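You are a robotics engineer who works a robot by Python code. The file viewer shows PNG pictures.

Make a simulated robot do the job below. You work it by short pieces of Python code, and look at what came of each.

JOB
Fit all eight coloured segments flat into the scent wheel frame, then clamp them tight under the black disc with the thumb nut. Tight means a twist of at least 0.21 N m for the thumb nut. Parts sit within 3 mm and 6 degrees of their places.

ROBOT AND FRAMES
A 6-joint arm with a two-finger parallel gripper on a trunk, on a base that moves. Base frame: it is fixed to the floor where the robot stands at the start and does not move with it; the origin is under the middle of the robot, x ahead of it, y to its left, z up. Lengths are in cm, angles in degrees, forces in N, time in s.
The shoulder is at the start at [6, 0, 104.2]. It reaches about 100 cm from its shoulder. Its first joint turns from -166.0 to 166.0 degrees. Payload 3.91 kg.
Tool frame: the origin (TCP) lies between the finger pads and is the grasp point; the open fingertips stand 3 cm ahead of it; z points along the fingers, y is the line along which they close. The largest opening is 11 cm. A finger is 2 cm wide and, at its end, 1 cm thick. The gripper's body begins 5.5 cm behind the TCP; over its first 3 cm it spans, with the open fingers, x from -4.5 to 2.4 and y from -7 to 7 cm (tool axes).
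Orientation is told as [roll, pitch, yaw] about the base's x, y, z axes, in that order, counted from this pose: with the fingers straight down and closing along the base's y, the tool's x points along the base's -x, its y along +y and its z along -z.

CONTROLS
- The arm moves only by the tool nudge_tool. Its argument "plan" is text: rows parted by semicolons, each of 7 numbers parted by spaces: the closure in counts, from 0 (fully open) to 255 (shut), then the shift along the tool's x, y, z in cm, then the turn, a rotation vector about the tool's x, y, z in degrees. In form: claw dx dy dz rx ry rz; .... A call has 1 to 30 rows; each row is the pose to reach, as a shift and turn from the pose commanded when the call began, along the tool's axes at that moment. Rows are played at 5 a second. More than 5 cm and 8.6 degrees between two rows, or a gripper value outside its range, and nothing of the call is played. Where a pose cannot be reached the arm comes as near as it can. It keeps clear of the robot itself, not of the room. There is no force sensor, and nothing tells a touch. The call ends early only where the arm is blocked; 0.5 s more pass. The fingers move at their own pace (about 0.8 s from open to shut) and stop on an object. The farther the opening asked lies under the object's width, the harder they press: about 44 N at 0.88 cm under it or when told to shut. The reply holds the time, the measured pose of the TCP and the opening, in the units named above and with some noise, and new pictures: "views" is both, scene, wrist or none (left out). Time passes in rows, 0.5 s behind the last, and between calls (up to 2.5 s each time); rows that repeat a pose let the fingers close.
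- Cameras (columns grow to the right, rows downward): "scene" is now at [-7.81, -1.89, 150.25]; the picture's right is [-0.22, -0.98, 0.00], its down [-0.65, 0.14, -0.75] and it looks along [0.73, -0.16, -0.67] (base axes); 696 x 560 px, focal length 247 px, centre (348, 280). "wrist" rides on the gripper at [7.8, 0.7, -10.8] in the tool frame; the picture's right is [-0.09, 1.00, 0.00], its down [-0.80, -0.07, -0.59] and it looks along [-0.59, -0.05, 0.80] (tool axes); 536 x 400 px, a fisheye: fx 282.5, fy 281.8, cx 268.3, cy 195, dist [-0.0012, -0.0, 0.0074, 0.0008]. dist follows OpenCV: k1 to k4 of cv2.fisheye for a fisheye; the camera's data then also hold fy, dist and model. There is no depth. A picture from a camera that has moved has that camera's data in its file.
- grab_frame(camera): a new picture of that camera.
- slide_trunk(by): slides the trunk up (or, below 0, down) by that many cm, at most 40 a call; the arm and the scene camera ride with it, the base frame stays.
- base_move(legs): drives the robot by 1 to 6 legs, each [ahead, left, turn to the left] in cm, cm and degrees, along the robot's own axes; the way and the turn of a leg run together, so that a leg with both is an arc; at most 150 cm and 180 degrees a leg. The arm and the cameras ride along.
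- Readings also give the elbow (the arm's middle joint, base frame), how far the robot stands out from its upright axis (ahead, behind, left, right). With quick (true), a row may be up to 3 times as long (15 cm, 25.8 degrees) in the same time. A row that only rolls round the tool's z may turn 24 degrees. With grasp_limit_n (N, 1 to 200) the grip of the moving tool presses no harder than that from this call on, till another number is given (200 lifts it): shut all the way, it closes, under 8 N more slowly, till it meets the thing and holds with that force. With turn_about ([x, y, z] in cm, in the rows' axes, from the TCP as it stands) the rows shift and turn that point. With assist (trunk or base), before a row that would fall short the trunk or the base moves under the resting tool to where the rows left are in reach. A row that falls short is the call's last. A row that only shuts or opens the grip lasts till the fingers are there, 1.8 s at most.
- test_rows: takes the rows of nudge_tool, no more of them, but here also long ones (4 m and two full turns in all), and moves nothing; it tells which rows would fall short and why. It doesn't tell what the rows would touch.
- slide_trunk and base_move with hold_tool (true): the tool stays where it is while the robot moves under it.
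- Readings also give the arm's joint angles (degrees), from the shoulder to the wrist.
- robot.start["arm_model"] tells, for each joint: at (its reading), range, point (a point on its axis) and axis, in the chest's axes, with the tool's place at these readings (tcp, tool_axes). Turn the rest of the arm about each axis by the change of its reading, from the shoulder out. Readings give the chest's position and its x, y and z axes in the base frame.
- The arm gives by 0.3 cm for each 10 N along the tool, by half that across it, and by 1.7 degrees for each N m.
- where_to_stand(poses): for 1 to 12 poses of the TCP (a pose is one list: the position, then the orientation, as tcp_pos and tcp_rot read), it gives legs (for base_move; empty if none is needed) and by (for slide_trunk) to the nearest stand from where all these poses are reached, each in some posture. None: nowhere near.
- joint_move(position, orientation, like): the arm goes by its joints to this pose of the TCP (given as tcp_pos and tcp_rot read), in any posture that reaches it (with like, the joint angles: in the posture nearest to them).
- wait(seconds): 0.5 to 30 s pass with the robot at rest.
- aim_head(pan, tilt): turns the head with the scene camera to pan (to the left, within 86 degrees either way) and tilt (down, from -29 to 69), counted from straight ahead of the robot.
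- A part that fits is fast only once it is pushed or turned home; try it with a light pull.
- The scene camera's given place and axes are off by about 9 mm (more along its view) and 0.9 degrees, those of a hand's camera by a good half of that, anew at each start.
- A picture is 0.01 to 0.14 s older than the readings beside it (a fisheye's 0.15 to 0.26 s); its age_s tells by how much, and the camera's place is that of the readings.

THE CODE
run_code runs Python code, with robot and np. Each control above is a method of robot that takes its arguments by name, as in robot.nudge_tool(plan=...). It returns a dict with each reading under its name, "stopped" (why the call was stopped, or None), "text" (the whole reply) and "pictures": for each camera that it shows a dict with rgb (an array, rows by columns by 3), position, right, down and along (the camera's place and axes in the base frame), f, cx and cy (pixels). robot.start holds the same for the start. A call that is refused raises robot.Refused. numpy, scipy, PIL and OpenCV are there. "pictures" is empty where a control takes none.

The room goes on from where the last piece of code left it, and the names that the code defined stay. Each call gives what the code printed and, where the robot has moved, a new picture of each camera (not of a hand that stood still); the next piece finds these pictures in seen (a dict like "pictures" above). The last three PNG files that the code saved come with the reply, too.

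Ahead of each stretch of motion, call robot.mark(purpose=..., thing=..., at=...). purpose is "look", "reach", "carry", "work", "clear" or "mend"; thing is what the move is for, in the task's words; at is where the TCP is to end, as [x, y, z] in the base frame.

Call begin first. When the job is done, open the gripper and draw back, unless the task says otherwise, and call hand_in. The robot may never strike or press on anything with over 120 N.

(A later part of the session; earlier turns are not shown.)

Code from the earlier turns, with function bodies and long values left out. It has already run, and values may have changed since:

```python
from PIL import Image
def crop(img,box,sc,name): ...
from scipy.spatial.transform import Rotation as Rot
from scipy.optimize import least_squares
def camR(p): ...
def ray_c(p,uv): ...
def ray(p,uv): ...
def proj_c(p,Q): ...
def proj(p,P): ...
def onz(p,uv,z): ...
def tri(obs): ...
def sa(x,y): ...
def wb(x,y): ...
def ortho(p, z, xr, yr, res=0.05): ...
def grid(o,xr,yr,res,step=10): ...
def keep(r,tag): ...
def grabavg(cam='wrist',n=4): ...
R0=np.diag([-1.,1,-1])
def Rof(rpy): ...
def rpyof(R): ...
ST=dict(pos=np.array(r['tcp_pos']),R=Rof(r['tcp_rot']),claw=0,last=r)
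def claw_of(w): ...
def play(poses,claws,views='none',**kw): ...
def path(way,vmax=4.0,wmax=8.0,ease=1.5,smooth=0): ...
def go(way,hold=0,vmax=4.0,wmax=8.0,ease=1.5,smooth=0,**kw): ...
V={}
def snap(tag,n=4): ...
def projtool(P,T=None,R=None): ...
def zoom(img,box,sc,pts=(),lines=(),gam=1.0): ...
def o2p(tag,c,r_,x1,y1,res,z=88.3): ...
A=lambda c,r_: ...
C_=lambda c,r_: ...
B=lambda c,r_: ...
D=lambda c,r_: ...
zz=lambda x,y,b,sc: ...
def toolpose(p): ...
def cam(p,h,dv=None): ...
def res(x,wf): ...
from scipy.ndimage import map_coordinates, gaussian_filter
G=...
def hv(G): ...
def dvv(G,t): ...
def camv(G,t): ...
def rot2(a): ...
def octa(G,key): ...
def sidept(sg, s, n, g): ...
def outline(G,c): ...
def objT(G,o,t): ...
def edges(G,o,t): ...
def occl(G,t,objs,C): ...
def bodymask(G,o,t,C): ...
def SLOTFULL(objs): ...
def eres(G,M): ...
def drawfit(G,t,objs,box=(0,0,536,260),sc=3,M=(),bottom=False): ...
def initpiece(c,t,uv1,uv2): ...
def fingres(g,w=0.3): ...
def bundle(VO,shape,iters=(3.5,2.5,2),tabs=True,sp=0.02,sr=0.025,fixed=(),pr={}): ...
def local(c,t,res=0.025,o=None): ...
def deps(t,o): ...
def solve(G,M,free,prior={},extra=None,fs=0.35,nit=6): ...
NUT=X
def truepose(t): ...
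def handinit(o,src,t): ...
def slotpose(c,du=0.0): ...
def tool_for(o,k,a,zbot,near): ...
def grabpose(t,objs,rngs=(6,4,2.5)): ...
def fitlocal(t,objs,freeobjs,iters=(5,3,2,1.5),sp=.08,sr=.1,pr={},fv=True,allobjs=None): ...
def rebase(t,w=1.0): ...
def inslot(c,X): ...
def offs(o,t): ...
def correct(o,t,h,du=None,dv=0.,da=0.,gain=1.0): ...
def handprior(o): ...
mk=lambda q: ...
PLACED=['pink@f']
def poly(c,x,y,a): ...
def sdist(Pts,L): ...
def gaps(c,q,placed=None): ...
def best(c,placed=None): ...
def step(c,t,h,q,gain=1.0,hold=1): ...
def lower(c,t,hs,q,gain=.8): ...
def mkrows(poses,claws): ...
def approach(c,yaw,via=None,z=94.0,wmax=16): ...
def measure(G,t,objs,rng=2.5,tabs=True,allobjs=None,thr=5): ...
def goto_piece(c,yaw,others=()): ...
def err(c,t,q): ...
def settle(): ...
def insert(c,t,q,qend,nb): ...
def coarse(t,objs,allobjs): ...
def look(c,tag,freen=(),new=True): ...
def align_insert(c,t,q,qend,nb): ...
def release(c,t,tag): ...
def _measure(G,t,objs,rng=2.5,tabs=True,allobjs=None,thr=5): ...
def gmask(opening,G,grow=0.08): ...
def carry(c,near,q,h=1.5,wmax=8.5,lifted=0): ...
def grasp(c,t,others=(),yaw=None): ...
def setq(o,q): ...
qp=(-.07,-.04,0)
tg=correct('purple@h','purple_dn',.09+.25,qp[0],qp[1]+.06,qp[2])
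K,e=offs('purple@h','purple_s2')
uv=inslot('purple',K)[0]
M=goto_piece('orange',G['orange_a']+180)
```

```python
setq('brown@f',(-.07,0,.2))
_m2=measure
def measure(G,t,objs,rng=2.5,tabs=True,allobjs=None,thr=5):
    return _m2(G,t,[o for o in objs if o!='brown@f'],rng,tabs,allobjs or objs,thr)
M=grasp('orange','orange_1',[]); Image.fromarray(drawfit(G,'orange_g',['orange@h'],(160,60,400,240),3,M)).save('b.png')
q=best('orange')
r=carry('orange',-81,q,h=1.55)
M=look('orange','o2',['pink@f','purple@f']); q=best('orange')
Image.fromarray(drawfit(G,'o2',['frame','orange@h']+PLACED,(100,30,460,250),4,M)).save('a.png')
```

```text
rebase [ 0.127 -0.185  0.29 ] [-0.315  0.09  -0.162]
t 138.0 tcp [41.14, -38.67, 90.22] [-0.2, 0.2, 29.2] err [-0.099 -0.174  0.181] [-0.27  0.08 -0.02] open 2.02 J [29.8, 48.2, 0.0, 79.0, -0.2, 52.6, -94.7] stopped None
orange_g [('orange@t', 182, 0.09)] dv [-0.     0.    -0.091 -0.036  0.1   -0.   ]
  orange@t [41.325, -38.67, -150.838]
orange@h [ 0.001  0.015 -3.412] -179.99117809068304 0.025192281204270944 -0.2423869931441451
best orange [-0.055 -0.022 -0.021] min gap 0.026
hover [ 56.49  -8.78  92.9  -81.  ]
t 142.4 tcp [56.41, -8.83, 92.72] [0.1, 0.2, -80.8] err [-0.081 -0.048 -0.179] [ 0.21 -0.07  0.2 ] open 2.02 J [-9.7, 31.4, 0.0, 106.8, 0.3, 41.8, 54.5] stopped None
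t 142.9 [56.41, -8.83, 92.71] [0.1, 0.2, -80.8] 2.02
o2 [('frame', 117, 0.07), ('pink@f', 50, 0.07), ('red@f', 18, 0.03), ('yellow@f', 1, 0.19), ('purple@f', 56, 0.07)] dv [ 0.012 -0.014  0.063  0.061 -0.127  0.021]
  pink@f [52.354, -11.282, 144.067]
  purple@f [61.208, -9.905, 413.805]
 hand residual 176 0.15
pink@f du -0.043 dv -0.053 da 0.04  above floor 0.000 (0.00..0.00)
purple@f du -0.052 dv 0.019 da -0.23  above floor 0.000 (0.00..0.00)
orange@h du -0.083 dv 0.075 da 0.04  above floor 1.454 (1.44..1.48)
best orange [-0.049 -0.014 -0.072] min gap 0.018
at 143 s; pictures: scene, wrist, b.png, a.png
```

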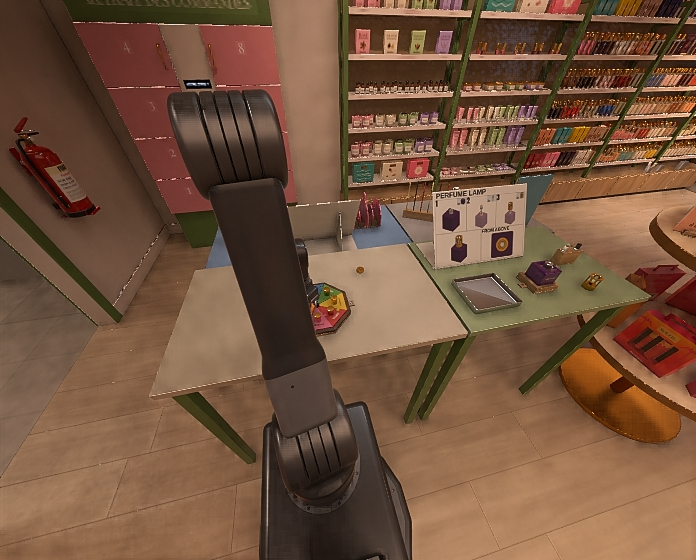

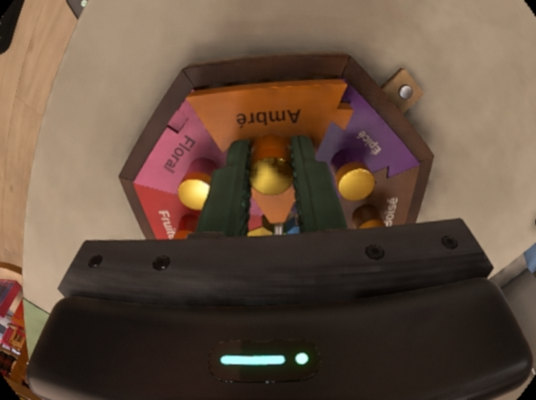

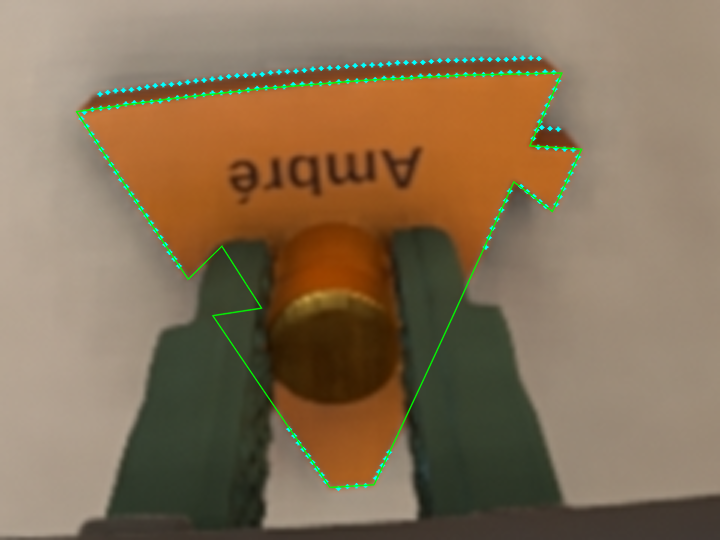

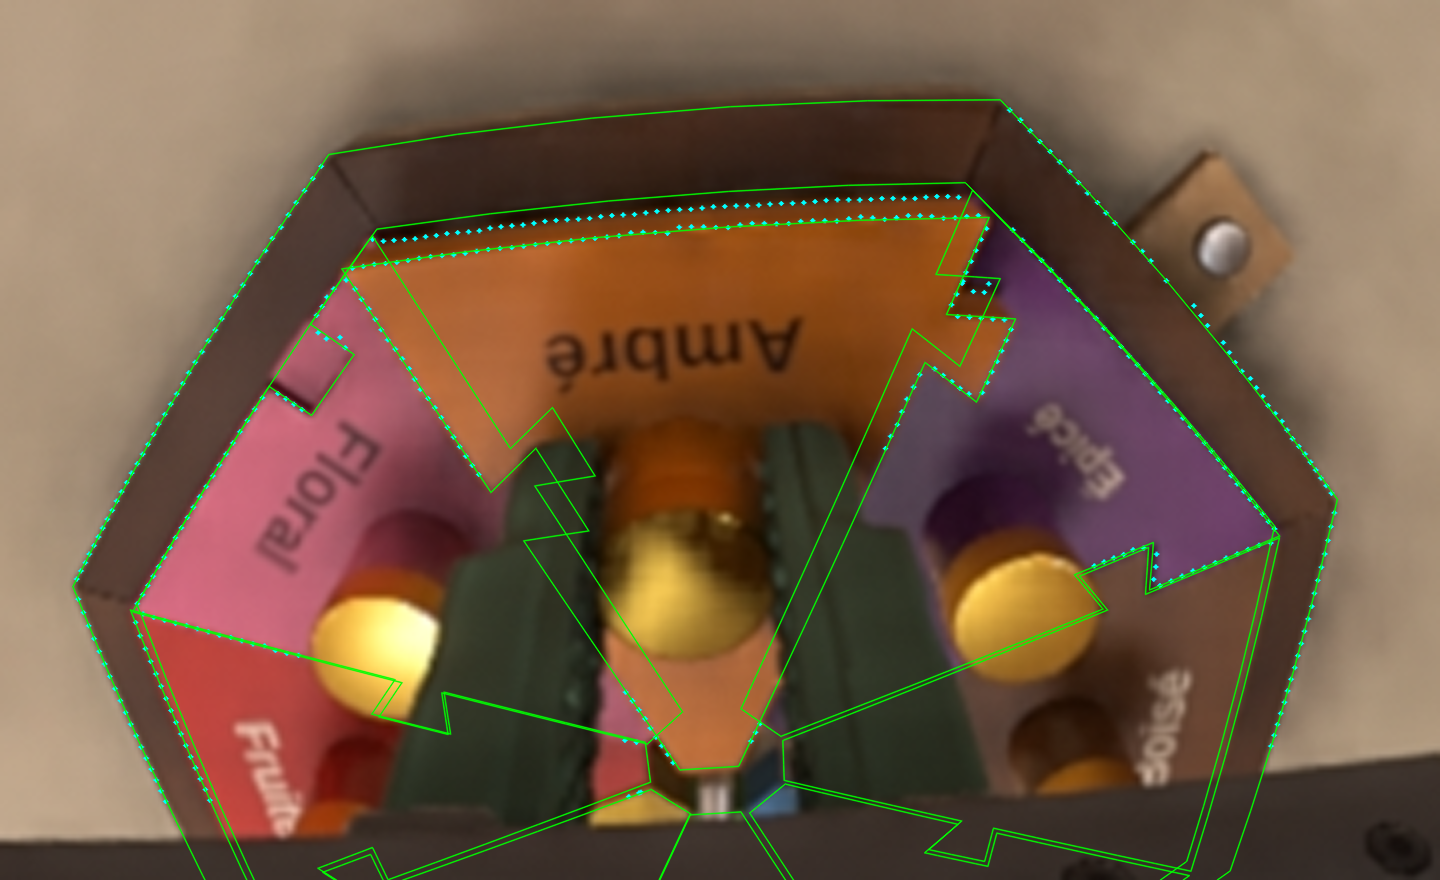

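```python
def insert(c,t,q,qend,nb):
    lower(c,t,[1.08,.85],q,gain=.8); settle()
    t2=c+'_in'; M=look(c,t2,nb); d,h=err(c,t2,q)
    Image.fromarray(drawfit(G,t2,['frame',c+'@h']+PLACED,(160,40,440,240),4,M)).save('a.png')
    e=eres(G,M[-1:])[0]
    if h>0.98 or np.median(np.abs(e))>.3: print('NOT ENGAGED'); return False
    lower(c,t2,[.82,.55,.28,0.06],qend,gain=1.0); settle()
    t3=c+'_dn'; M=look(c,t3,nb); d,h=err(c,t3,q)
    Image.fromarray(drawfit(G,t3,['frame',c+'@h']+PLACED,(160,40,440,240),4,M)).save('a.png')
    return h<.18
q=np.array([-.06,-.02,-.05])
ok=align_insert('orange','o2',q,(-.12,-.02,-.05),['purple@f','pink@f']); print(ok)
```

```text
orange@h du -0.083 dv 0.075 da 0.04  above floor 1.454 (1.44..1.48)
t 143.5 tcp [56.53, -8.7, 92.7] [0.1, 0.2, -80.8] err [-0.051  0.045 -0.045] [ 0.21 -0.07  0.29] open 2.02 J [-9.9, 31.6, 0.0, 106.7, 0.3, 41.6, 54.6] stopped None
t 144.0 [56.55, -8.67, 92.73] [0.1, 0.2, -80.8] 2.02
orange_al [('frame', 113, 0.08), ('pink@f', 54, 0.09), ('red@f', 16, 0.03), ('purple@f', 55, 0.08)] dv [ 0.118 -0.04  -0.024  0.094 -0.053 -0.085]
 hand residual 177 0.13
orange@h du -0.029 dv -0.075 da 0.05  above floor 1.338 (1.32..1.36)
orange@h du -0.029 dv -0.075 da 0.05  above floor 1.338 (1.32..1.36)
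left 0.06302822204272678 1.3377782115358912
orange@h du -0.029 dv -0.075 da 0.05  above floor 1.338 (1.32..1.36)
t 144.6 tcp [56.45, -8.79, 92.11] [0.0, 0.2, -80.8] err [-0.092 -0.014 -0.147] [0.2  0.03 0.37] open 2.02 J [-9.9, 32.3, 0.0, 107.0, 0.3, 40.7, 54.7] stopped None
t 145.1 [56.46, -8.79, 92.13] [0.1, 0.2, -80.8] 2.02
orange_in [('frame', 112, 0.07), ('pink@f', 54, 0.08), ('red@f', 14, 0.06), ('purple@f', 60, 0.08)] dv [ 0.047 -0.027 -0.022  0.051 -0.119 -0.058]
  purple@f [61.198, -9.886, 413.921]
  pink@f [52.352, -11.277, 144.077]
 hand residual 120 0.16
purple@f du -0.042 dv 0.038 da -0.11  above floor 0.000 (0.00..0.00)
pink@f du -0.039 dv -0.057 da 0.04  above floor 0.000 (0.00..0.00)
orange@h du -0.005 dv -0.006 da 0.06  above floor 0.802 (0.79..0.82)
orange@h du -0.005 dv -0.006 da 0.06  above floor 0.802 (0.79..0.82)
orange@h du -0.005 dv -0.006 da 0.06  above floor 0.802 (0.79..0.82)
t 146.2 tcp [56.56, -9.02, 91.59] [0.0, -0.1, -81.2] err [-0.013 -0.133  0.074] [-0.1  -0.02  0.08] open 2.02 J [-9.8, 33.1, 0.0, 107.2, -0.2, 39.7, 55.3] stopped None
t 146.7 [56.56, -9.02, 91.59] [0.0, -0.1, -81.2] 2.02
orange_dn [('frame', 115, 0.09), ('pink@f', 63, 0.08), ('red@f', 13, 0.23), ('purple@f', 63, 0.14)] dv [-0.017  0.091 -0.012 -0.016 -0.16  -0.107]
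  purple@f [61.183, -9.968, 414.321]
  pink@f [52.337, -11.357, 143.857]
 hand residual 120 0.12
purple@f du -0.117 dv 0.003 da 0.29  above floor 0.000 (0.00..0.00)
pink@f du -0.074 dv 0.017 da -0.17  above floor 0.000 (0.00..0.00)
orange@h du -0.215 dv 0.034 da -0.19  above floor 0.204 (0.18..0.23)
orange@h du -0.215 dv 0.034 da -0.19  above floor 0.204 (0.18..0.23)
False
at 147 s; pictures: scene, wrist, a.png
```

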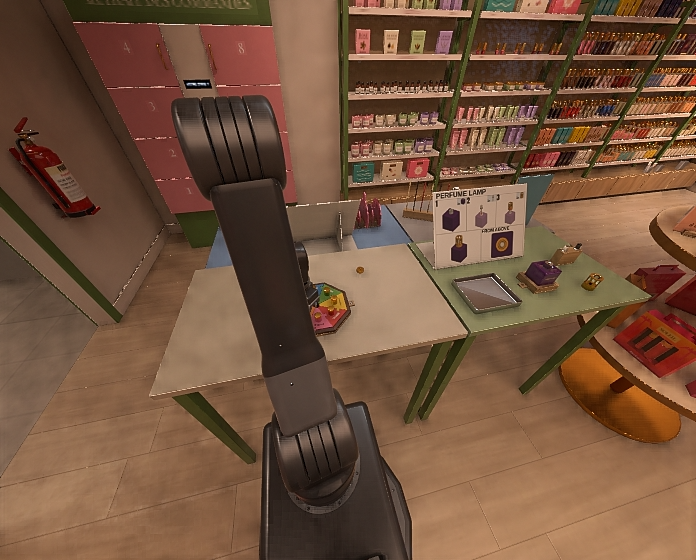

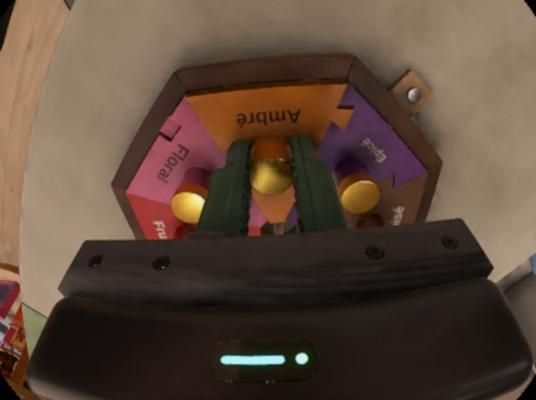

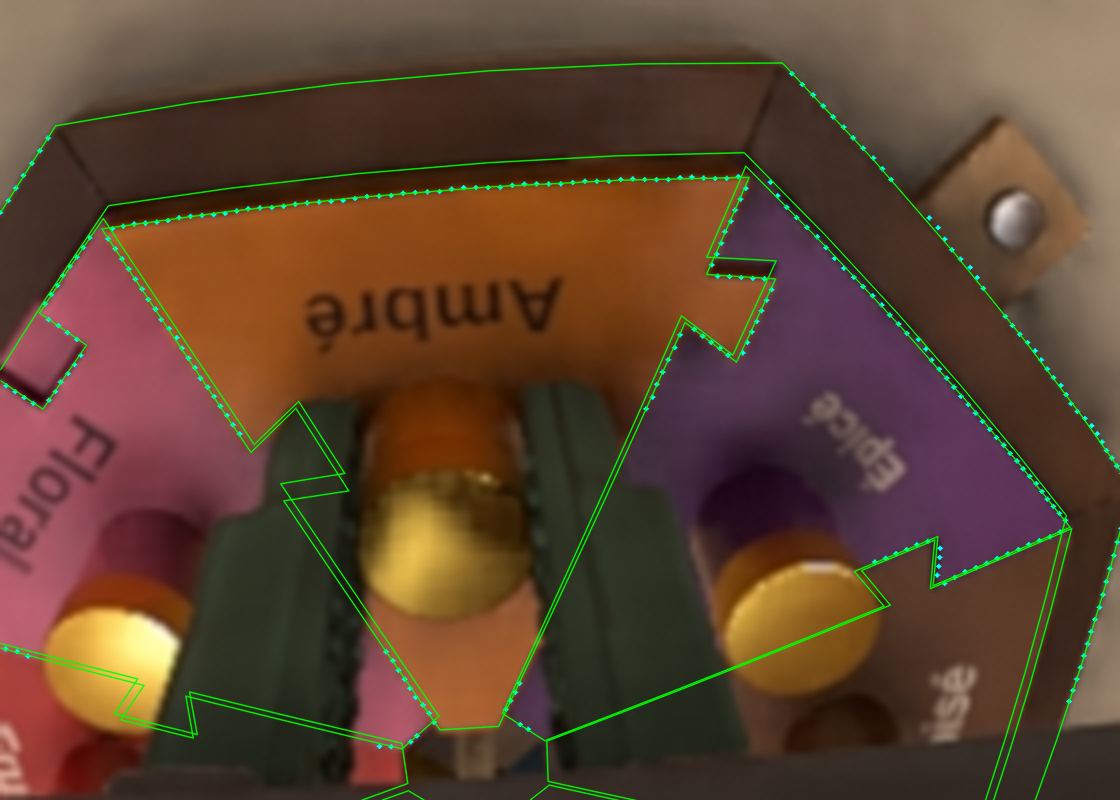

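```python
lower('orange','orange_dn',[.1,-.02],(-.10,0,0),gain=1.0); settle()
M=look('orange','orange_dn2',['purple@f','pink@f'])
Image.fromarray(drawfit(G,'orange_dn2',['frame','orange@h']+PLACED,(160,40,440,240),4,M)).save('a.png')
# locate the disc from earlier views
for t in('brown_1','brown_g','green_1'): print(t,dvv(G,t))
Image.fromarray(np.hstack([zoom(V['brown_g']['rgb'],(45,0,150,100),6,gam=.55),zoom(V['green_1']['rgb'],(430,90,535,190),6,gam=.55)])).save('b.png')
```

```text
orange@h du -0.215 dv 0.034 da -0.19  above floor 0.204 (0.18..0.23)
t 147.4 tcp [56.52, -8.79, 91.39] [0.0, -0.1, -81.2] err [-0.069 -0.021  0.098] [-0.1  -0.02 -0.11] open 2.02 J [-10.1, 33.3, 0.0, 107.4, -0.2, 39.2, 55.5] stopped None
t 147.9 [56.52, -8.81, 91.39] [0.0, -0.1, -81.2] 2.02
orange_dn2 [('frame', 112, 0.09), ('pink@f', 56, 0.08), ('red@f', 12, 0.28), ('purple@f', 64, 0.08)] dv [ 0.017 -0.057 -0.094 -0.041 -0.114 -0.065]
  purple@f [61.172, -9.94, 414.149]
  pink@f [52.334, -11.348, 143.955]
 hand residual 121 0.13
purple@f du -0.101 dv 0.028 da 0.12  above floor 0.000 (0.00..0.00)
pink@f du -0.066 dv 0.012 da -0.08  above floor 0.000 (0.00..0.00)
orange@h du -0.078 dv 0.003 da -0.17  above floor -0.037 (-0.07..0.00)
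brown_1 [ 0.     0.     0.04  -0.018  0.027  0.   ]
brown_g [ 0.    -0.    -0.045 -0.1    0.069 -0.   ]
green_1 [-0.    -0.    -0.05   0.034  0.004 -0.   ]
at 148 s; pictures: scene, wrist, a.png, b.png
```

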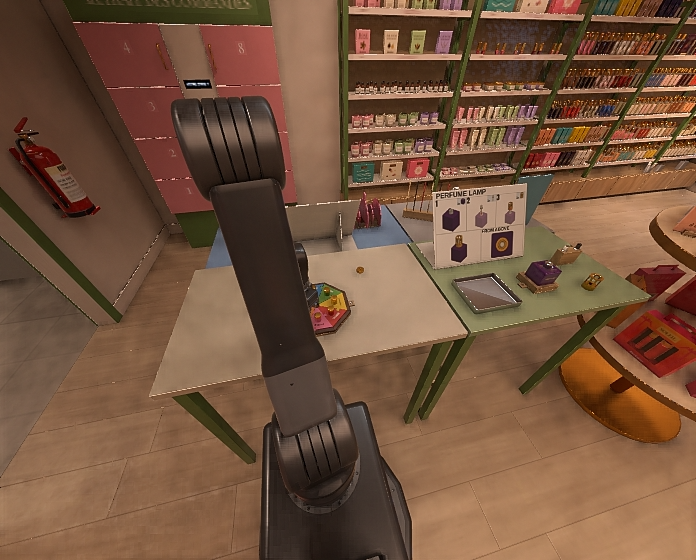

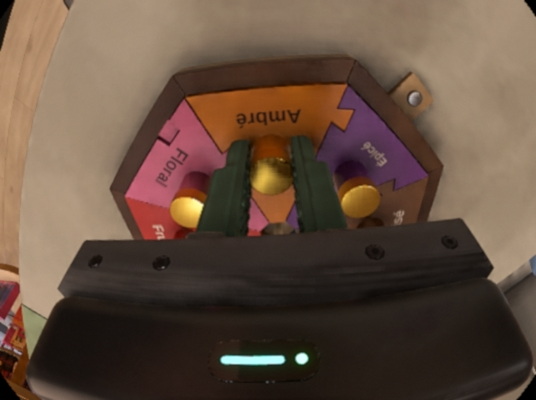

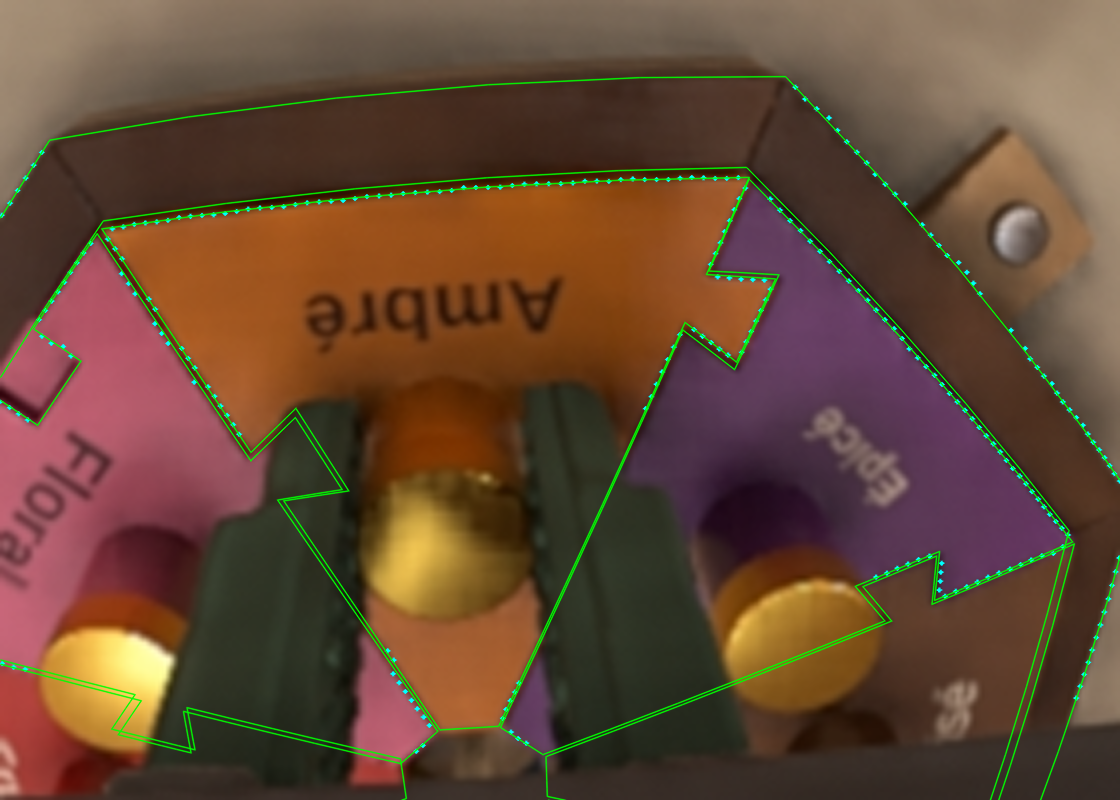

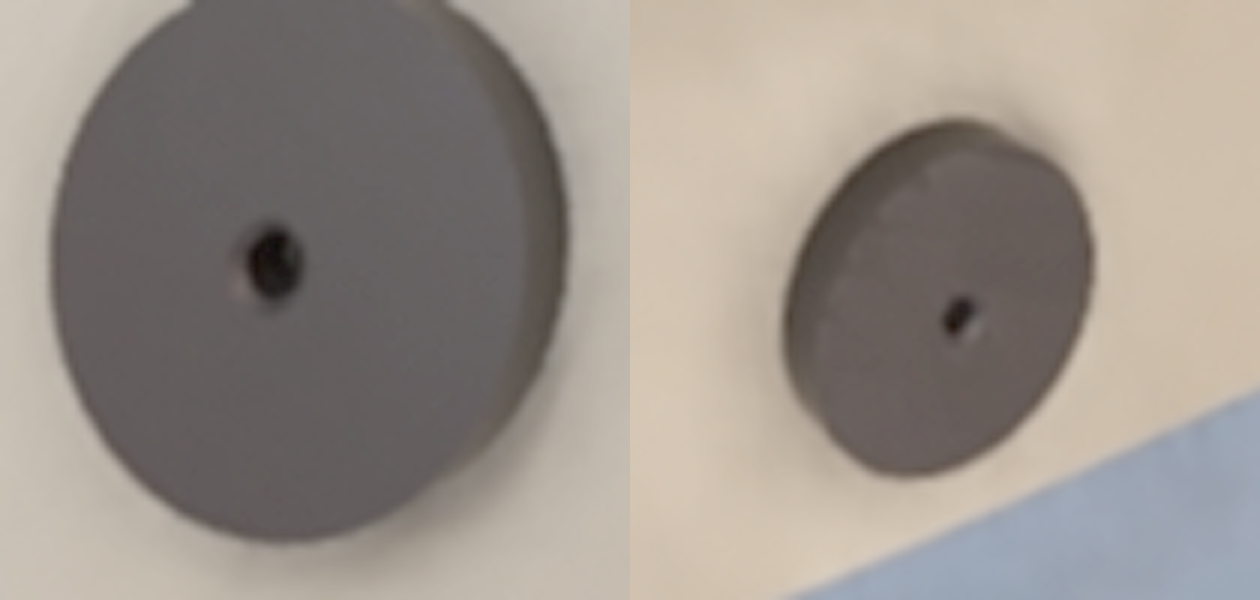

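```python
M=release('orange','orange_dn2','o6')
Gb=dict(G)
# hand-eye from the frame's rim in settled views at all hand angles
FV={'p9':['pink@h'],'p12':['pink@f'],'r5':['pink@f','red@h'],'r6':['pink@f','red@f'],'y6':PLACED[:3],'green_in':PLACED[:3]+['green@h'],'g3b':PLACED[:3]+['green@h'],'green_dn':PLACED[:3]+['green@h'],'g6':PLACED[:4],
    'b2':PLACED[:4]+['blue@h'],'blue_al':PLACED[:4]+['blue@h'],'b6':PLACED[:5],'n2':PLACED[:5]+['brown@h'],'brown_in':PLACED[:5]+['brown@h'],'u2':PLACED[:6]+['purple@h'],'purple_in':PLACED[:6]+['purple@h'],'purple_s':PLACED[:6]+['purple@h'],'u6':PLACED[:7],
    'o2':PLACED[:7]+['orange@h'],'orange_al':PLACED[:7]+['orange@h'],'orange_in':PLACED[:7]+['orange@h'],'orange_dn2':PLACED[:7]+['orange@h'],'o6':PLACED[:8],'p3':[],'p7':['pink@h']}
A_=[];b_=[]
for t in FV:
    R=truepose(t)[1]; yw=rpyof(R)[2]; rd=V[t]['tcp'][0]-toolpose(V[t])[0]
    d=dvv(G,t)[:3]-rd/2
    print(t,round(yw),dvv(G,t)[:3],d)
    A_.append(np.c_[np.eye(2),R[:2,:2]]); b_.append(d[:2])
x=np.linalg.lstsq(np.vstack(A_),np.concatenate(b_),rcond=None)[0]; print('frame shift, hand shift',x,np.std(np.vstack(A_)@x-np.concatenate(b_)))
print('mean dz',np.mean([dvv(G,t)[2] for t in FV]))
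```

```text
orange@h du -0.078 dv 0.003 da -0.17  above floor -0.037 (-0.07..0.00)
t 149.6 tcp [56.69, -8.82, 96.06] [-0.1, -0.1, -81.2] err [ 0.101 -0.051 -0.032] [-0.11  0.08 -0.11] open 3.5 J [-10.2, 27.5, 0.0, 105.2, -0.3, 47.4, 55.7] stopped None
o6 [('frame', 126, 0.1), ('pink@f', 97, 0.2), ('red@f', 28, 0.07), ('yellow@f', 15, 0.14), ('green@f', 8, 0.04), ('blue@f', 14, 0.17), ('purple@f', 102, 0.08), ('orange@f', 137, 0.24)] dv [ 0.148  0.009 -0.113 -0.183 -0.199 -0.085]
  pink@f [52.307, -11.37, 143.809]
  red@f [51.179, -16.062, 188.583]
  yellow@f [53.684, -20.181, 233.857]
  green@f [58.381, -21.401, 278.745]
  blue@f [62.672, -18.864, 324.082]
  brown@f [63.755, -14.074, 369.232]
  purple@f [61.243, -9.993, 414.112]
  orange@f [56.402, -8.827, 458.889]
pink@f du -0.057 dv 0.045 da -0.22  above floor 0.000 (0.00..0.00)
red@f du -0.038 dv -0.011 da -0.45  above floor 0.000 (0.00..0.00)
yellow@f du -0.053 dv -0.074 da -0.17  above floor 0.000 (0.00..0.00)
green@f du -0.027 dv -0.107 da -0.29  above floor 0.000 (0.00..0.00)
blue@f du 0.008 dv -0.023 da 0.05  above floor 0.000 (0.00..0.00)
brown@f du -0.070 dv -0.000 da 0.20  above floor 0.000 (0.00..0.00)
purple@f du -0.102 dv -0.061 da 0.08  above floor 0.000 (0.00..0.00)
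orange@f du -0.084 dv 0.087 da -0.14  above floor 0.000 (0.00..0.00)
p9 -37 [ 0.011 -0.032 -0.002] [-0.017 -0.048  0.   ]
p12 -36 [-0.071  0.012  0.03 ] [-0.052 -0.08   0.123]
r5 9 [-0.073  0.011 -0.018] [-0.113 -0.03  -0.01 ]
r6 9 [-0.112 -0.04  -0.2  ] [-0.054 -0.131 -0.209]
y6 53 [-0.04  -0.153  0.032] [-0.03  -0.108  0.013]
green_in 99 [-0.129 -0.247 -0.048] [-0.04  -0.222 -0.055]
g3b 99 [ 0.045 -0.206 -0.092] [ 0.063 -0.068 -0.031]
green_dn 99 [ 0.118 -0.242 -0.2  ] [ 0.068 -0.093 -0.128]
g6 99 [ 0.049 -0.188 -0.203] [ 0.063 -0.109 -0.134]
b2 127 [ 0.084 -0.361  0.019] [ 0.045 -0.279 -0.017]
blue_al 128 [-0.009 -0.232 -0.004] [ 0.057 -0.152 -0.012]
b6 128 [ 0.067 -0.162 -0.003] [ 0.075 -0.069 -0.011]
n2 128 [-0.021 -0.265 -0.172] [-0.001 -0.162 -0.044]
brown_in 128 [ 0.071 -0.269  0.04 ] [ 0.043 -0.188  0.042]
u2 119 [-0.103 -0.302 -0.011] [-0.094 -0.14   0.005]
purple_in 118 [ 0.016 -0.211 -0.016] [ 0.043 -0.166  0.021]
purple_s 118 [ 0.038 -0.231 -0.034] [ 0.095 -0.138 -0.003]
u6 118 [ 0.021 -0.072 -0.027] [ 0.003 -0.033 -0.044]
o2 -81 [ 0.012 -0.014  0.063] [-0.006 -0.016  0.078]
orange_al -81 [ 0.118 -0.04  -0.024] [ 0.045 -0.069 -0.034]
orange_in -81 [ 0.047 -0.027 -0.022] [ 0.022  0.004 -0.001]
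orange_dn2 -81 [ 0.017 -0.057 -0.094] [-0.02  -0.019 -0.086]
o6 -81 [ 0.148  0.009 -0.113] [ 0.016  0.074 -0.078]
p3 -36 [ 0.174 -0.015 -0.102] [ 0.067 -0.002 -0.038]
p7 -36 [-0.113  0.195  0.029] [-0.04   0.231  0.058]
frame shift, hand shift [ 0.017 -0.066  0.071  0.022] 0.06178998585002624
mean dz -0.04693033732443157
at 150 s; pictures: scene, wrist, a.png
```

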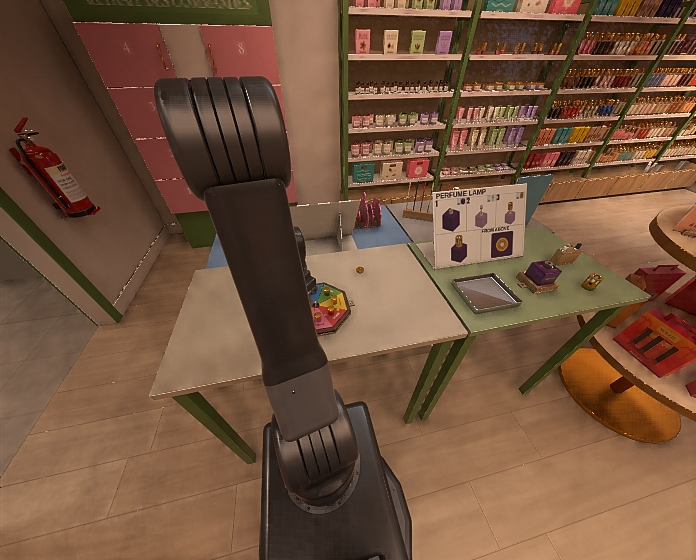

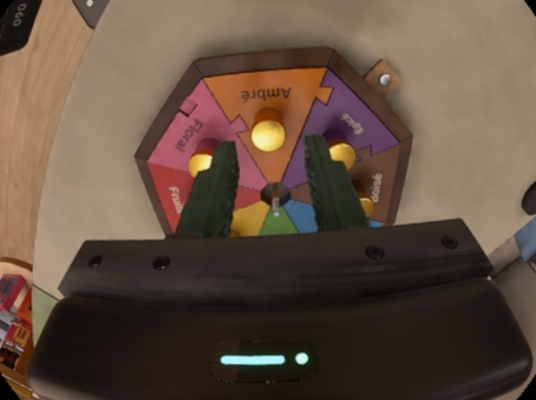

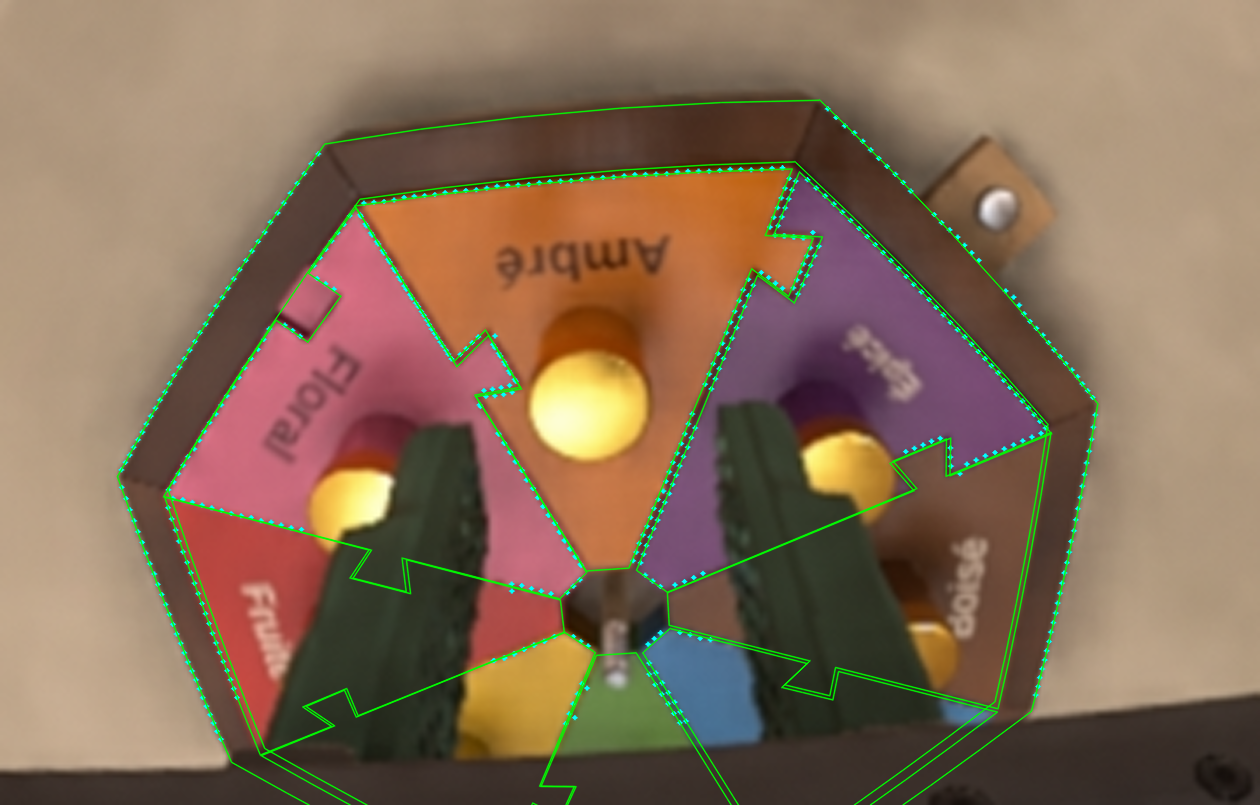

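```python
def cylpts(Cy,an,lv):
    """Cy: dict x,y,zt,r,h[,rx,ry]"""
    L=np.stack([Cy['r']*np.cos(an),Cy['r']*np.sin(an),-Cy['h']*lv],1)
    return L@Rot.from_rotvec([Cy.get('rx',0),Cy.get('ry',0),0],degrees=True).as_matrix().T+[Cy['x'],Cy['y'],Cy['zt']]
def cylmeasure(Cy,t,rng,use=('far','neartop','bottom'),thr=3,botpol=1,toppol=-1,extra=None):
    p=V[t]; C=camv(G,t)
    if 'f32' not in p: p['f32']=gaussian_filter(p['rgb'].astype(np.float32),(0.5,0.5,0))
    im=p['f32']; m=gmask(p.get('opening',11.0),G,.03)
    if extra is not None: m=m|extra
    an=np.linspace(0,2*np.pi,90,endpoint=False); z=0*an
    X=cylpts(Cy,an,z); u0=proj(C,X); u1=proj(C,cylpts(Cy,an+.01,z)); ub=proj(C,cylpts(Cy,an,z+1)); uc=proj(C,np.array([Cy['x'],Cy['y'],Cy['zt']]))
    S=[]
    for i,a in enumerate(an):
        tg=u1[i]-u0[i]; tg/=np.linalg.norm(tg); n=np.array([-tg[1],tg[0]]); n*=np.sign(n@(u0[i]-uc))
        facing=np.array([np.cos(a),np.sin(a),0])@(C['position']-X[i])>0; wall=abs((ub[i]-u0[i])@n)
        if not facing: c=[('far',0,u0[i],0)]
        elif wall>3.5: c=[('neartop',0,u0[i],toppol),('bottom',1,ub[i],botpol)]
        else: continue
        for k,l,q,pol in c:
            if k not in use or not(4<q[0]<531 and 4<q[1]<395): continue
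            if any(m[int(round(w[1])),int(round(w[0]))] for w in(q,q+1.5*n,q-1.5*n)): continue
            rg=min(rng,wall/2) if k=='neartop' else rng
            ds=np.arange(-rg-1,rg+1.01,.25)
            prof=sum(np.stack([map_coordinates(im[...,ch],(q+ds[:,None]*n+j*tg)[:,::-1].T,order=1,mode='nearest') for ch in range(3)],-1) for j in(-1,0,1))/3
            prof=gaussian_filter(prof,(1.5,0),mode='nearest')
            dg=np.gradient(prof,.25,axis=0); g_=np.linalg.norm(dg,axis=1); lum=dg.sum(1)
            pk=[j for j in range(1,len(ds)-1) if g_[j]>=g_[j-1] and g_[j]>g_[j+1] and abs(ds[j])<=rg and g_[j]>thr and lum[j]*pol>=0]
            if not pk: continue
            j=max(pk,key=lambda j:g_[j]*np.exp(-.5*(ds[j]/rg)**2)); d=ds[j]+.125*(g_[j-1]-g_[j+1])/(g_[j-1]-2*g_[j]+g_[j+1])
            S.append((a,l,*(q+d*n),*n))
    return np.array(S).reshape(-1,6)
def cylfit(Cy,ts,free,iters=(6,3,2,1.5),pr={},shift=False,**kw):
    for rg in iters:
        Ms={t:cylmeasure(dict(Cy,x=Cy['x']+Cy.get(t+'x',0),y=Cy['y']+Cy.get(t+'y',0)),t,rg,**kw) for t in ts}; cs={t:camv(G,t) for t in ts}
        fr=list(free)+([t+k for t in ts for k in'xy'] if shift else [])
        def f(x):
            c=dict(Cy); c.update(zip(fr,x))
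            e=[((proj(cs[t],cylpts(dict(c,x=c['x']+c.get(t+'x',0),y=c['y']+c.get(t+'y',0)),S[:,0],S[:,1]))-S[:,2:4])*S[:,4:6]).sum(1) for t,S in Ms.items()]
            return np.concatenate(e+[[(c[k]-m)/s_ for k,(m,s_) in pr.items()]]+([[c[t+k]/.4 for t in ts for k in'xy']] if shift else []))
        sol=least_squares(f,[Cy.get(k,0.) for k in fr],loss='cauchy',f_scale=max(.3,rg/4)); Cy.update(zip(fr,map(float,sol.x)))
    print({k:round(v,3) for k,v in Cy.items()},[len(S) for S in Ms.values()],'mad',np.median(np.abs(sol.fun)).round(2))
    return Ms
def drawcyl(Cys,t,box,sc,Ms=None,gam=.7):
    C=camv(G,t); an=np.linspace(0,2*np.pi,60); L=[]
    for Cy in Cys:
        c=dict(Cy,x=Cy['x']+Cy.get(t+'x',0),y=Cy['y']+Cy.get(t+'y',0))
        L+=[proj(C,cylpts(c,an,0*an+l)) for l in(0,1)]
    return zoom(V[t]['rgb'],box,sc,Ms[t][:,2:4] if Ms else (),L,gam)
X,e=tri([(camv(G,'brown_g'),zz(270,265,(45,0),6)),(camv(G,'green_1'),zz(962-630,320,(430,90),6))]); print(X,e)
DISC=dict(x=X[0],y=X[1],zt=G['zt']+1.0,r=2.5,h=1.0)
Ms=cylfit(DISC,['brown_1','brown_g','green_1'],['x','y','zt','r','h'],shift=True)
a=drawcyl([DISC],'brown_g',(45,0,150,100),6,Ms)
NUTC=dict(x=NUT[0],y=NUT[1],zt=87.6,r=1.5,h=1.75)
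Ms=cylfit(NUTC,['p1','p2','p4','p5','w3'],['x','y','zt','r','h'],shift=True)
b=drawcyl([NUTC],'p2',(380,0,465,100),6,Ms)
Image.fromarray(np.hstack([a,b])).save('a.png')
Image.fromarray(np.hstack([zoom(V['p5']['rgb'],(370,15,450,95),8),zoom(V['purple_dn']['rgb'],(340,60,420,140),8,gam=.7)])).save('b.png')
obs=[(camv(G,'n2'),zz(930,704,(100,0),3.5)),(camv(G,'u2'),zz(977,391,(100,0),3.5)),(camv(G,'purple_dn'),zz(927,294,(160,40),4)),(camv(G,'brown_dn'),zz(857,694,(160,40),4)),(camv(G,'w2'),zz(549,638,(145,10),5)),(camv(G,'p12'),zz(720,768,(100,20),4))]
print(tri(obs),G['fx'],G['fy'],G['zfl']+G['th'])
```

```text
[ 91.824 -14.056  86.363] [array([-1.9, -0.3]), array([-0.2, -1.3])]
{'x': 91.617, 'y': -13.904, 'zt': 86.599, 'r': 2.699, 'h': 0.941, 'brown_1x': -0.039, 'brown_1y': 0.079, 'brown_gx': -0.005, 'brown_gy': 0.005, 'green_1x': 0.045, 'green_1y': -0.244} [78, 85, 104] mad 0.05
{'x': 58.83, 'y': -40.507, 'zt': 87.545, 'r': 1.496, 'h': 1.126, 'p1x': 0.019, 'p1y': -0.011, 'p2x': -0.005, 'p2y': 0.003, 'p4x': -0.012, 'p4y': -0.015, 'p5x': -0.018, 'p5y': -0.007, 'w3x': 0.015, 'w3y': 0.032} [94, 109, 97, 111, 97] mad 0.11
(array([ 57.418, -15.052,  90.231]), [array([-0.6, -0.5]), array([0.3, 0.4]), array([-0.1,  0.2]), array([ 0.1, -0.2]), array([-0.1, -0.8]), array([-0.5,  1.2])]) 57.48325871815807 -15.070510379889773 87.93736683382834
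at 150 s; pictures: a.png, b.png
```

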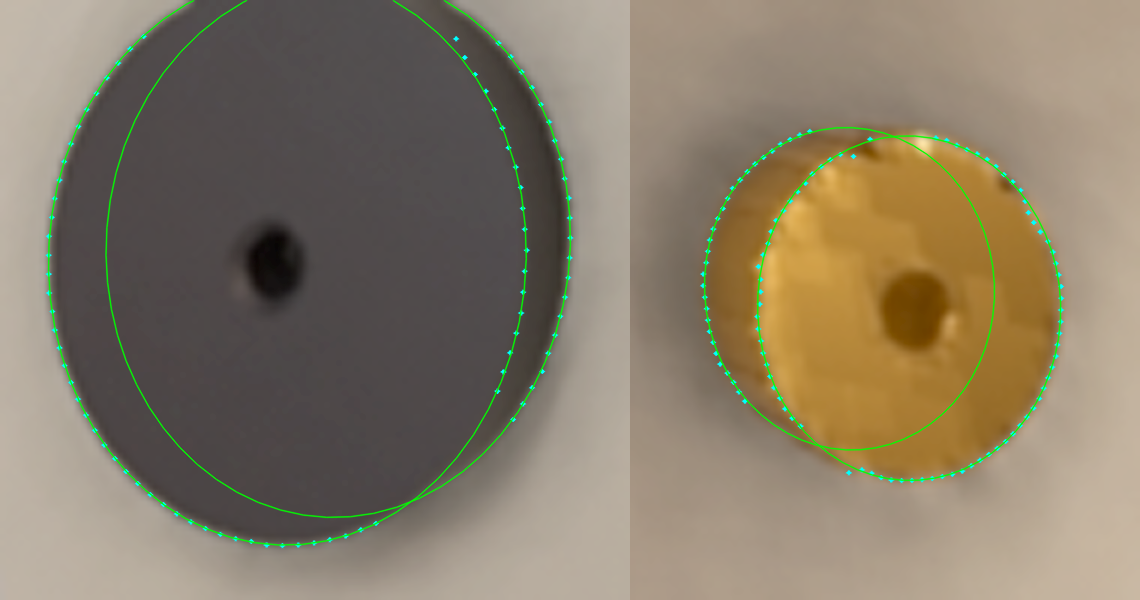

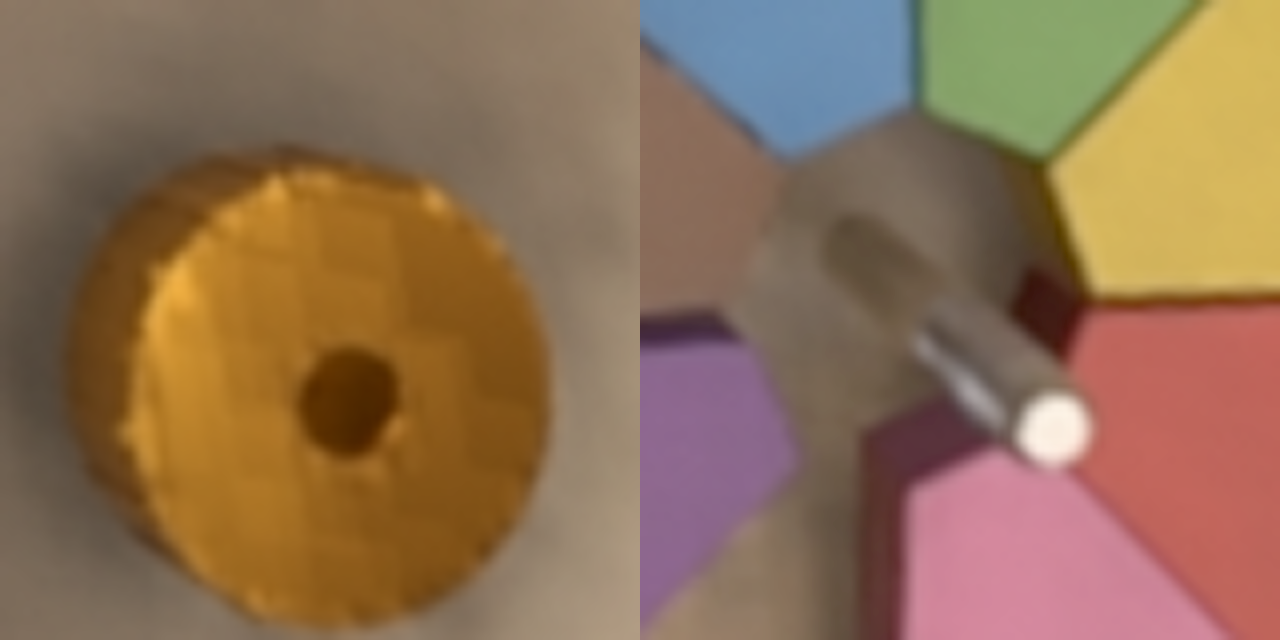

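```python
G['hx']+=.07
for k in list(DISC):
    if k not in('x','y','zt','r','h'): del DISC[k]
DISC['zt']=G['zt']+.92
robot.mark(purpose='reach',thing='black disc',at=[91.6,-13.9,88.9])
c=claw_of(7.2)
r=go([(DISC['x']-3,DISC['y']+.5,95.5,-60,c),(DISC['x'],DISC['y'],91.6,-58.5,c)],smooth=1.5,ease=2); settle()
snap('d1')
Ms=cylfit(DISC,['d1'],['x','y','zt','h'],iters=(10,6,3,2,1.5),pr={'zt':(G['zt']+.92,.3)})
Image.fromarray(drawcyl([DISC],'d1',(170,60,380,230),5,Ms)).save('a.png')
print(truepose('d1')[0])
```

```text
t 153.2 tcp [91.38, -13.9, 91.59] [-0.1, -0.2, -58.2] err [-0.237  0.004 -0.01 ] [-0.22 -0.02  0.3 ] open 7.12 J [-18.5, 67.3, 0.0, 36.0, -0.2, 76.6, 40.9] stopped None
t 153.7 [91.38, -13.89, 91.58] [-0.1, -0.2, -58.2] 7.12
{'x': 91.512, 'y': -14.029, 'zt': 86.68, 'r': 2.699, 'h': 0.965} [74] mad 0.06
[ 91.301 -13.871  91.668]
at 154 s; pictures: scene, wrist, a.png
```

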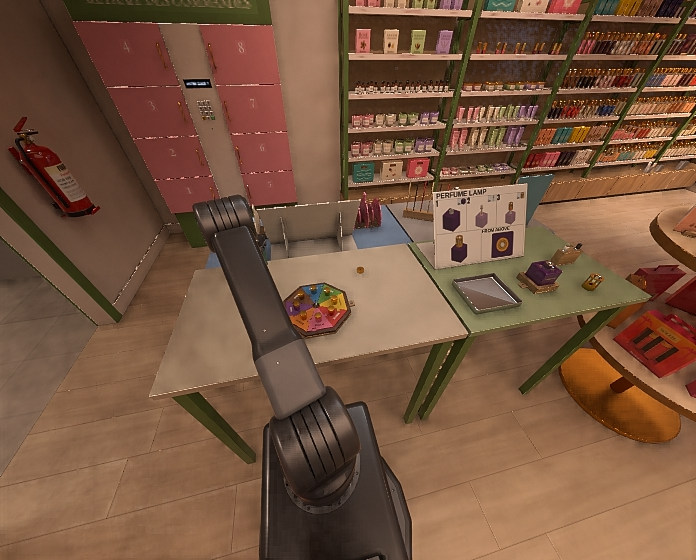

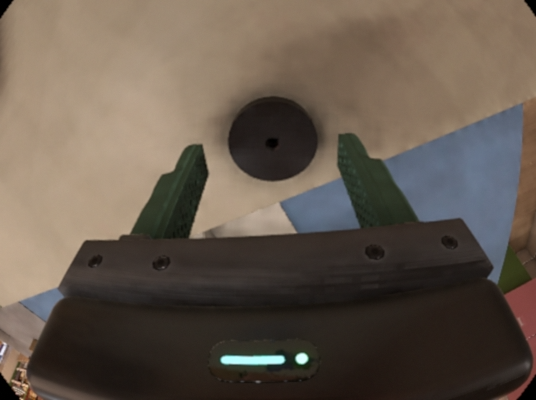

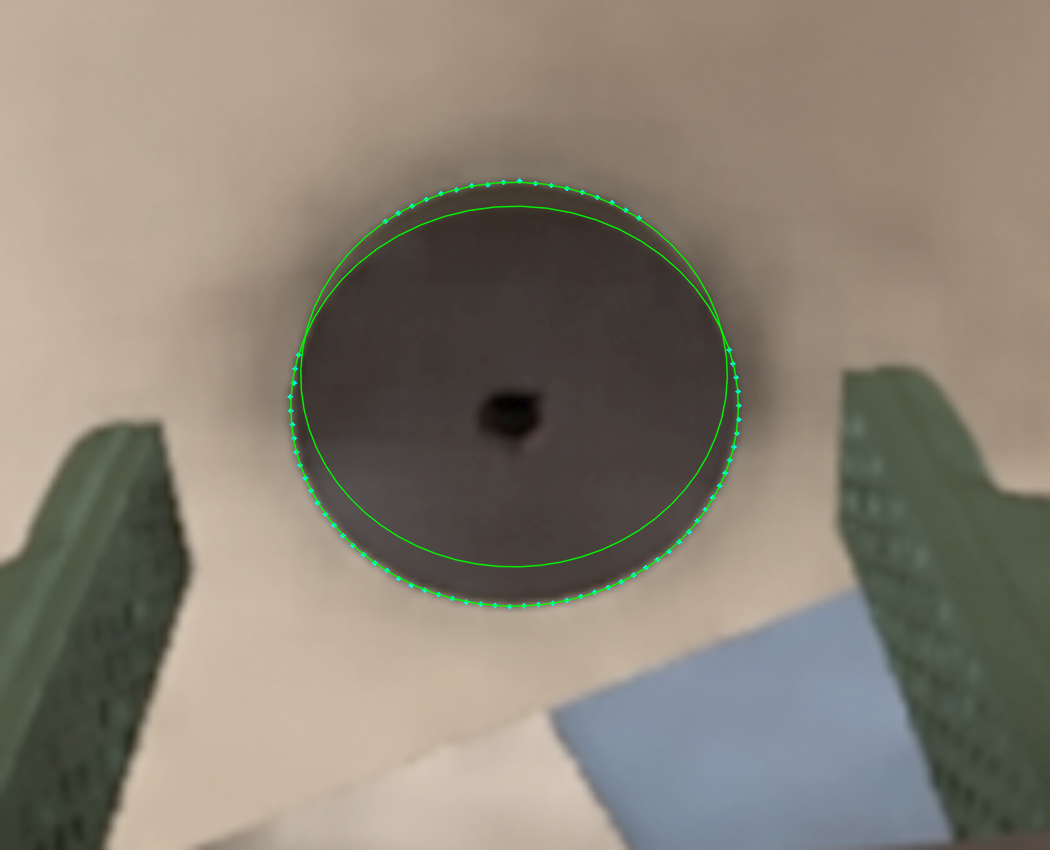

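```python
rebase('d1',1.0)
tgt=(DISC['x'],DISC['y'],DISC['zt']-DISC['h']+3.1,ST['yaw'])
P,C,y=path([tgt],vmax=1.4); P+=[P[-1]]*2; C+=[C[-1],255]
r=play(P,C); ST['yaw']=y
snap('d2'); D2=dict(DISC)
Ms=cylfit(D2,['d2'],['x','y','zt'],iters=(8,4,2,1.5),pr={'zt':(DISC['zt'],.3)})
def tohand(Cy,t):
    P,R=truepose(t); F=R@R0; k=F.T@(np.array([Cy['x'],Cy['y'],Cy['zt']])-P); ax=F.T@Rot.from_rotvec([Cy.get('rx',0),Cy.get('ry',0),0],degrees=True).apply([0,0,1]); return k,ax
def fromhand(Cy,kh,t):
    P,R=truepose(t); F=R@R0; X=P+F@kh[0]; ax=F@kh[1]
    return dict(Cy,x=X[0],y=X[1],zt=X[2],rx=np.degrees(-ax[1]),ry=np.degrees(ax[0]))
DH=tohand(D2,'d2'); print(DH)
a=drawcyl([D2],'d2',(180,80,370,240),4,Ms)
robot.mark(purpose='carry',thing='black disc',at=[57.5,-15.1,91.1])
x,y,z=ST['pos']; r=go([(x,y,z+1.2,ST['yaw'])],vmax=.8); snap('d3')
Image.fromarray(np.hstack([a,drawcyl([fromhand(D2,DH,'d3')],'d3',(180,80,370,240),4)])).save('a.png')
```

```text
rebase [-0.316  0.033  0.068] [-0.156  0.029  0.24 ]
t 156.0 tcp [91.59, -13.97, 89.03] [-0.3, -0.1, -58.8] err [0.078 0.059 0.215] [-0.24  0.2  -0.3 ] open 5.23 J [-18.5, 69.7, 0.0, 35.5, -0.3, 74.9, 41.6] stopped None
{'x': 91.676, 'y': -13.984, 'zt': 86.701, 'r': 2.699, 'h': 0.965} [56] mad 0.06
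(array([ 0.069,  0.014, -2.326]), array([ 0.   , -0.004,  1.   ]))
t 157.1 tcp [91.72, -13.87, 89.93] [-0.2, -0.1, -58.7] err [ 0.208  0.159 -0.085] [-0.19  0.12 -0.2 ] open 5.23 J [-18.5, 69.0, 0.0, 35.3, -0.2, 75.6, 41.5] stopped None
at 157 s; pictures: scene, wrist, a.png
```

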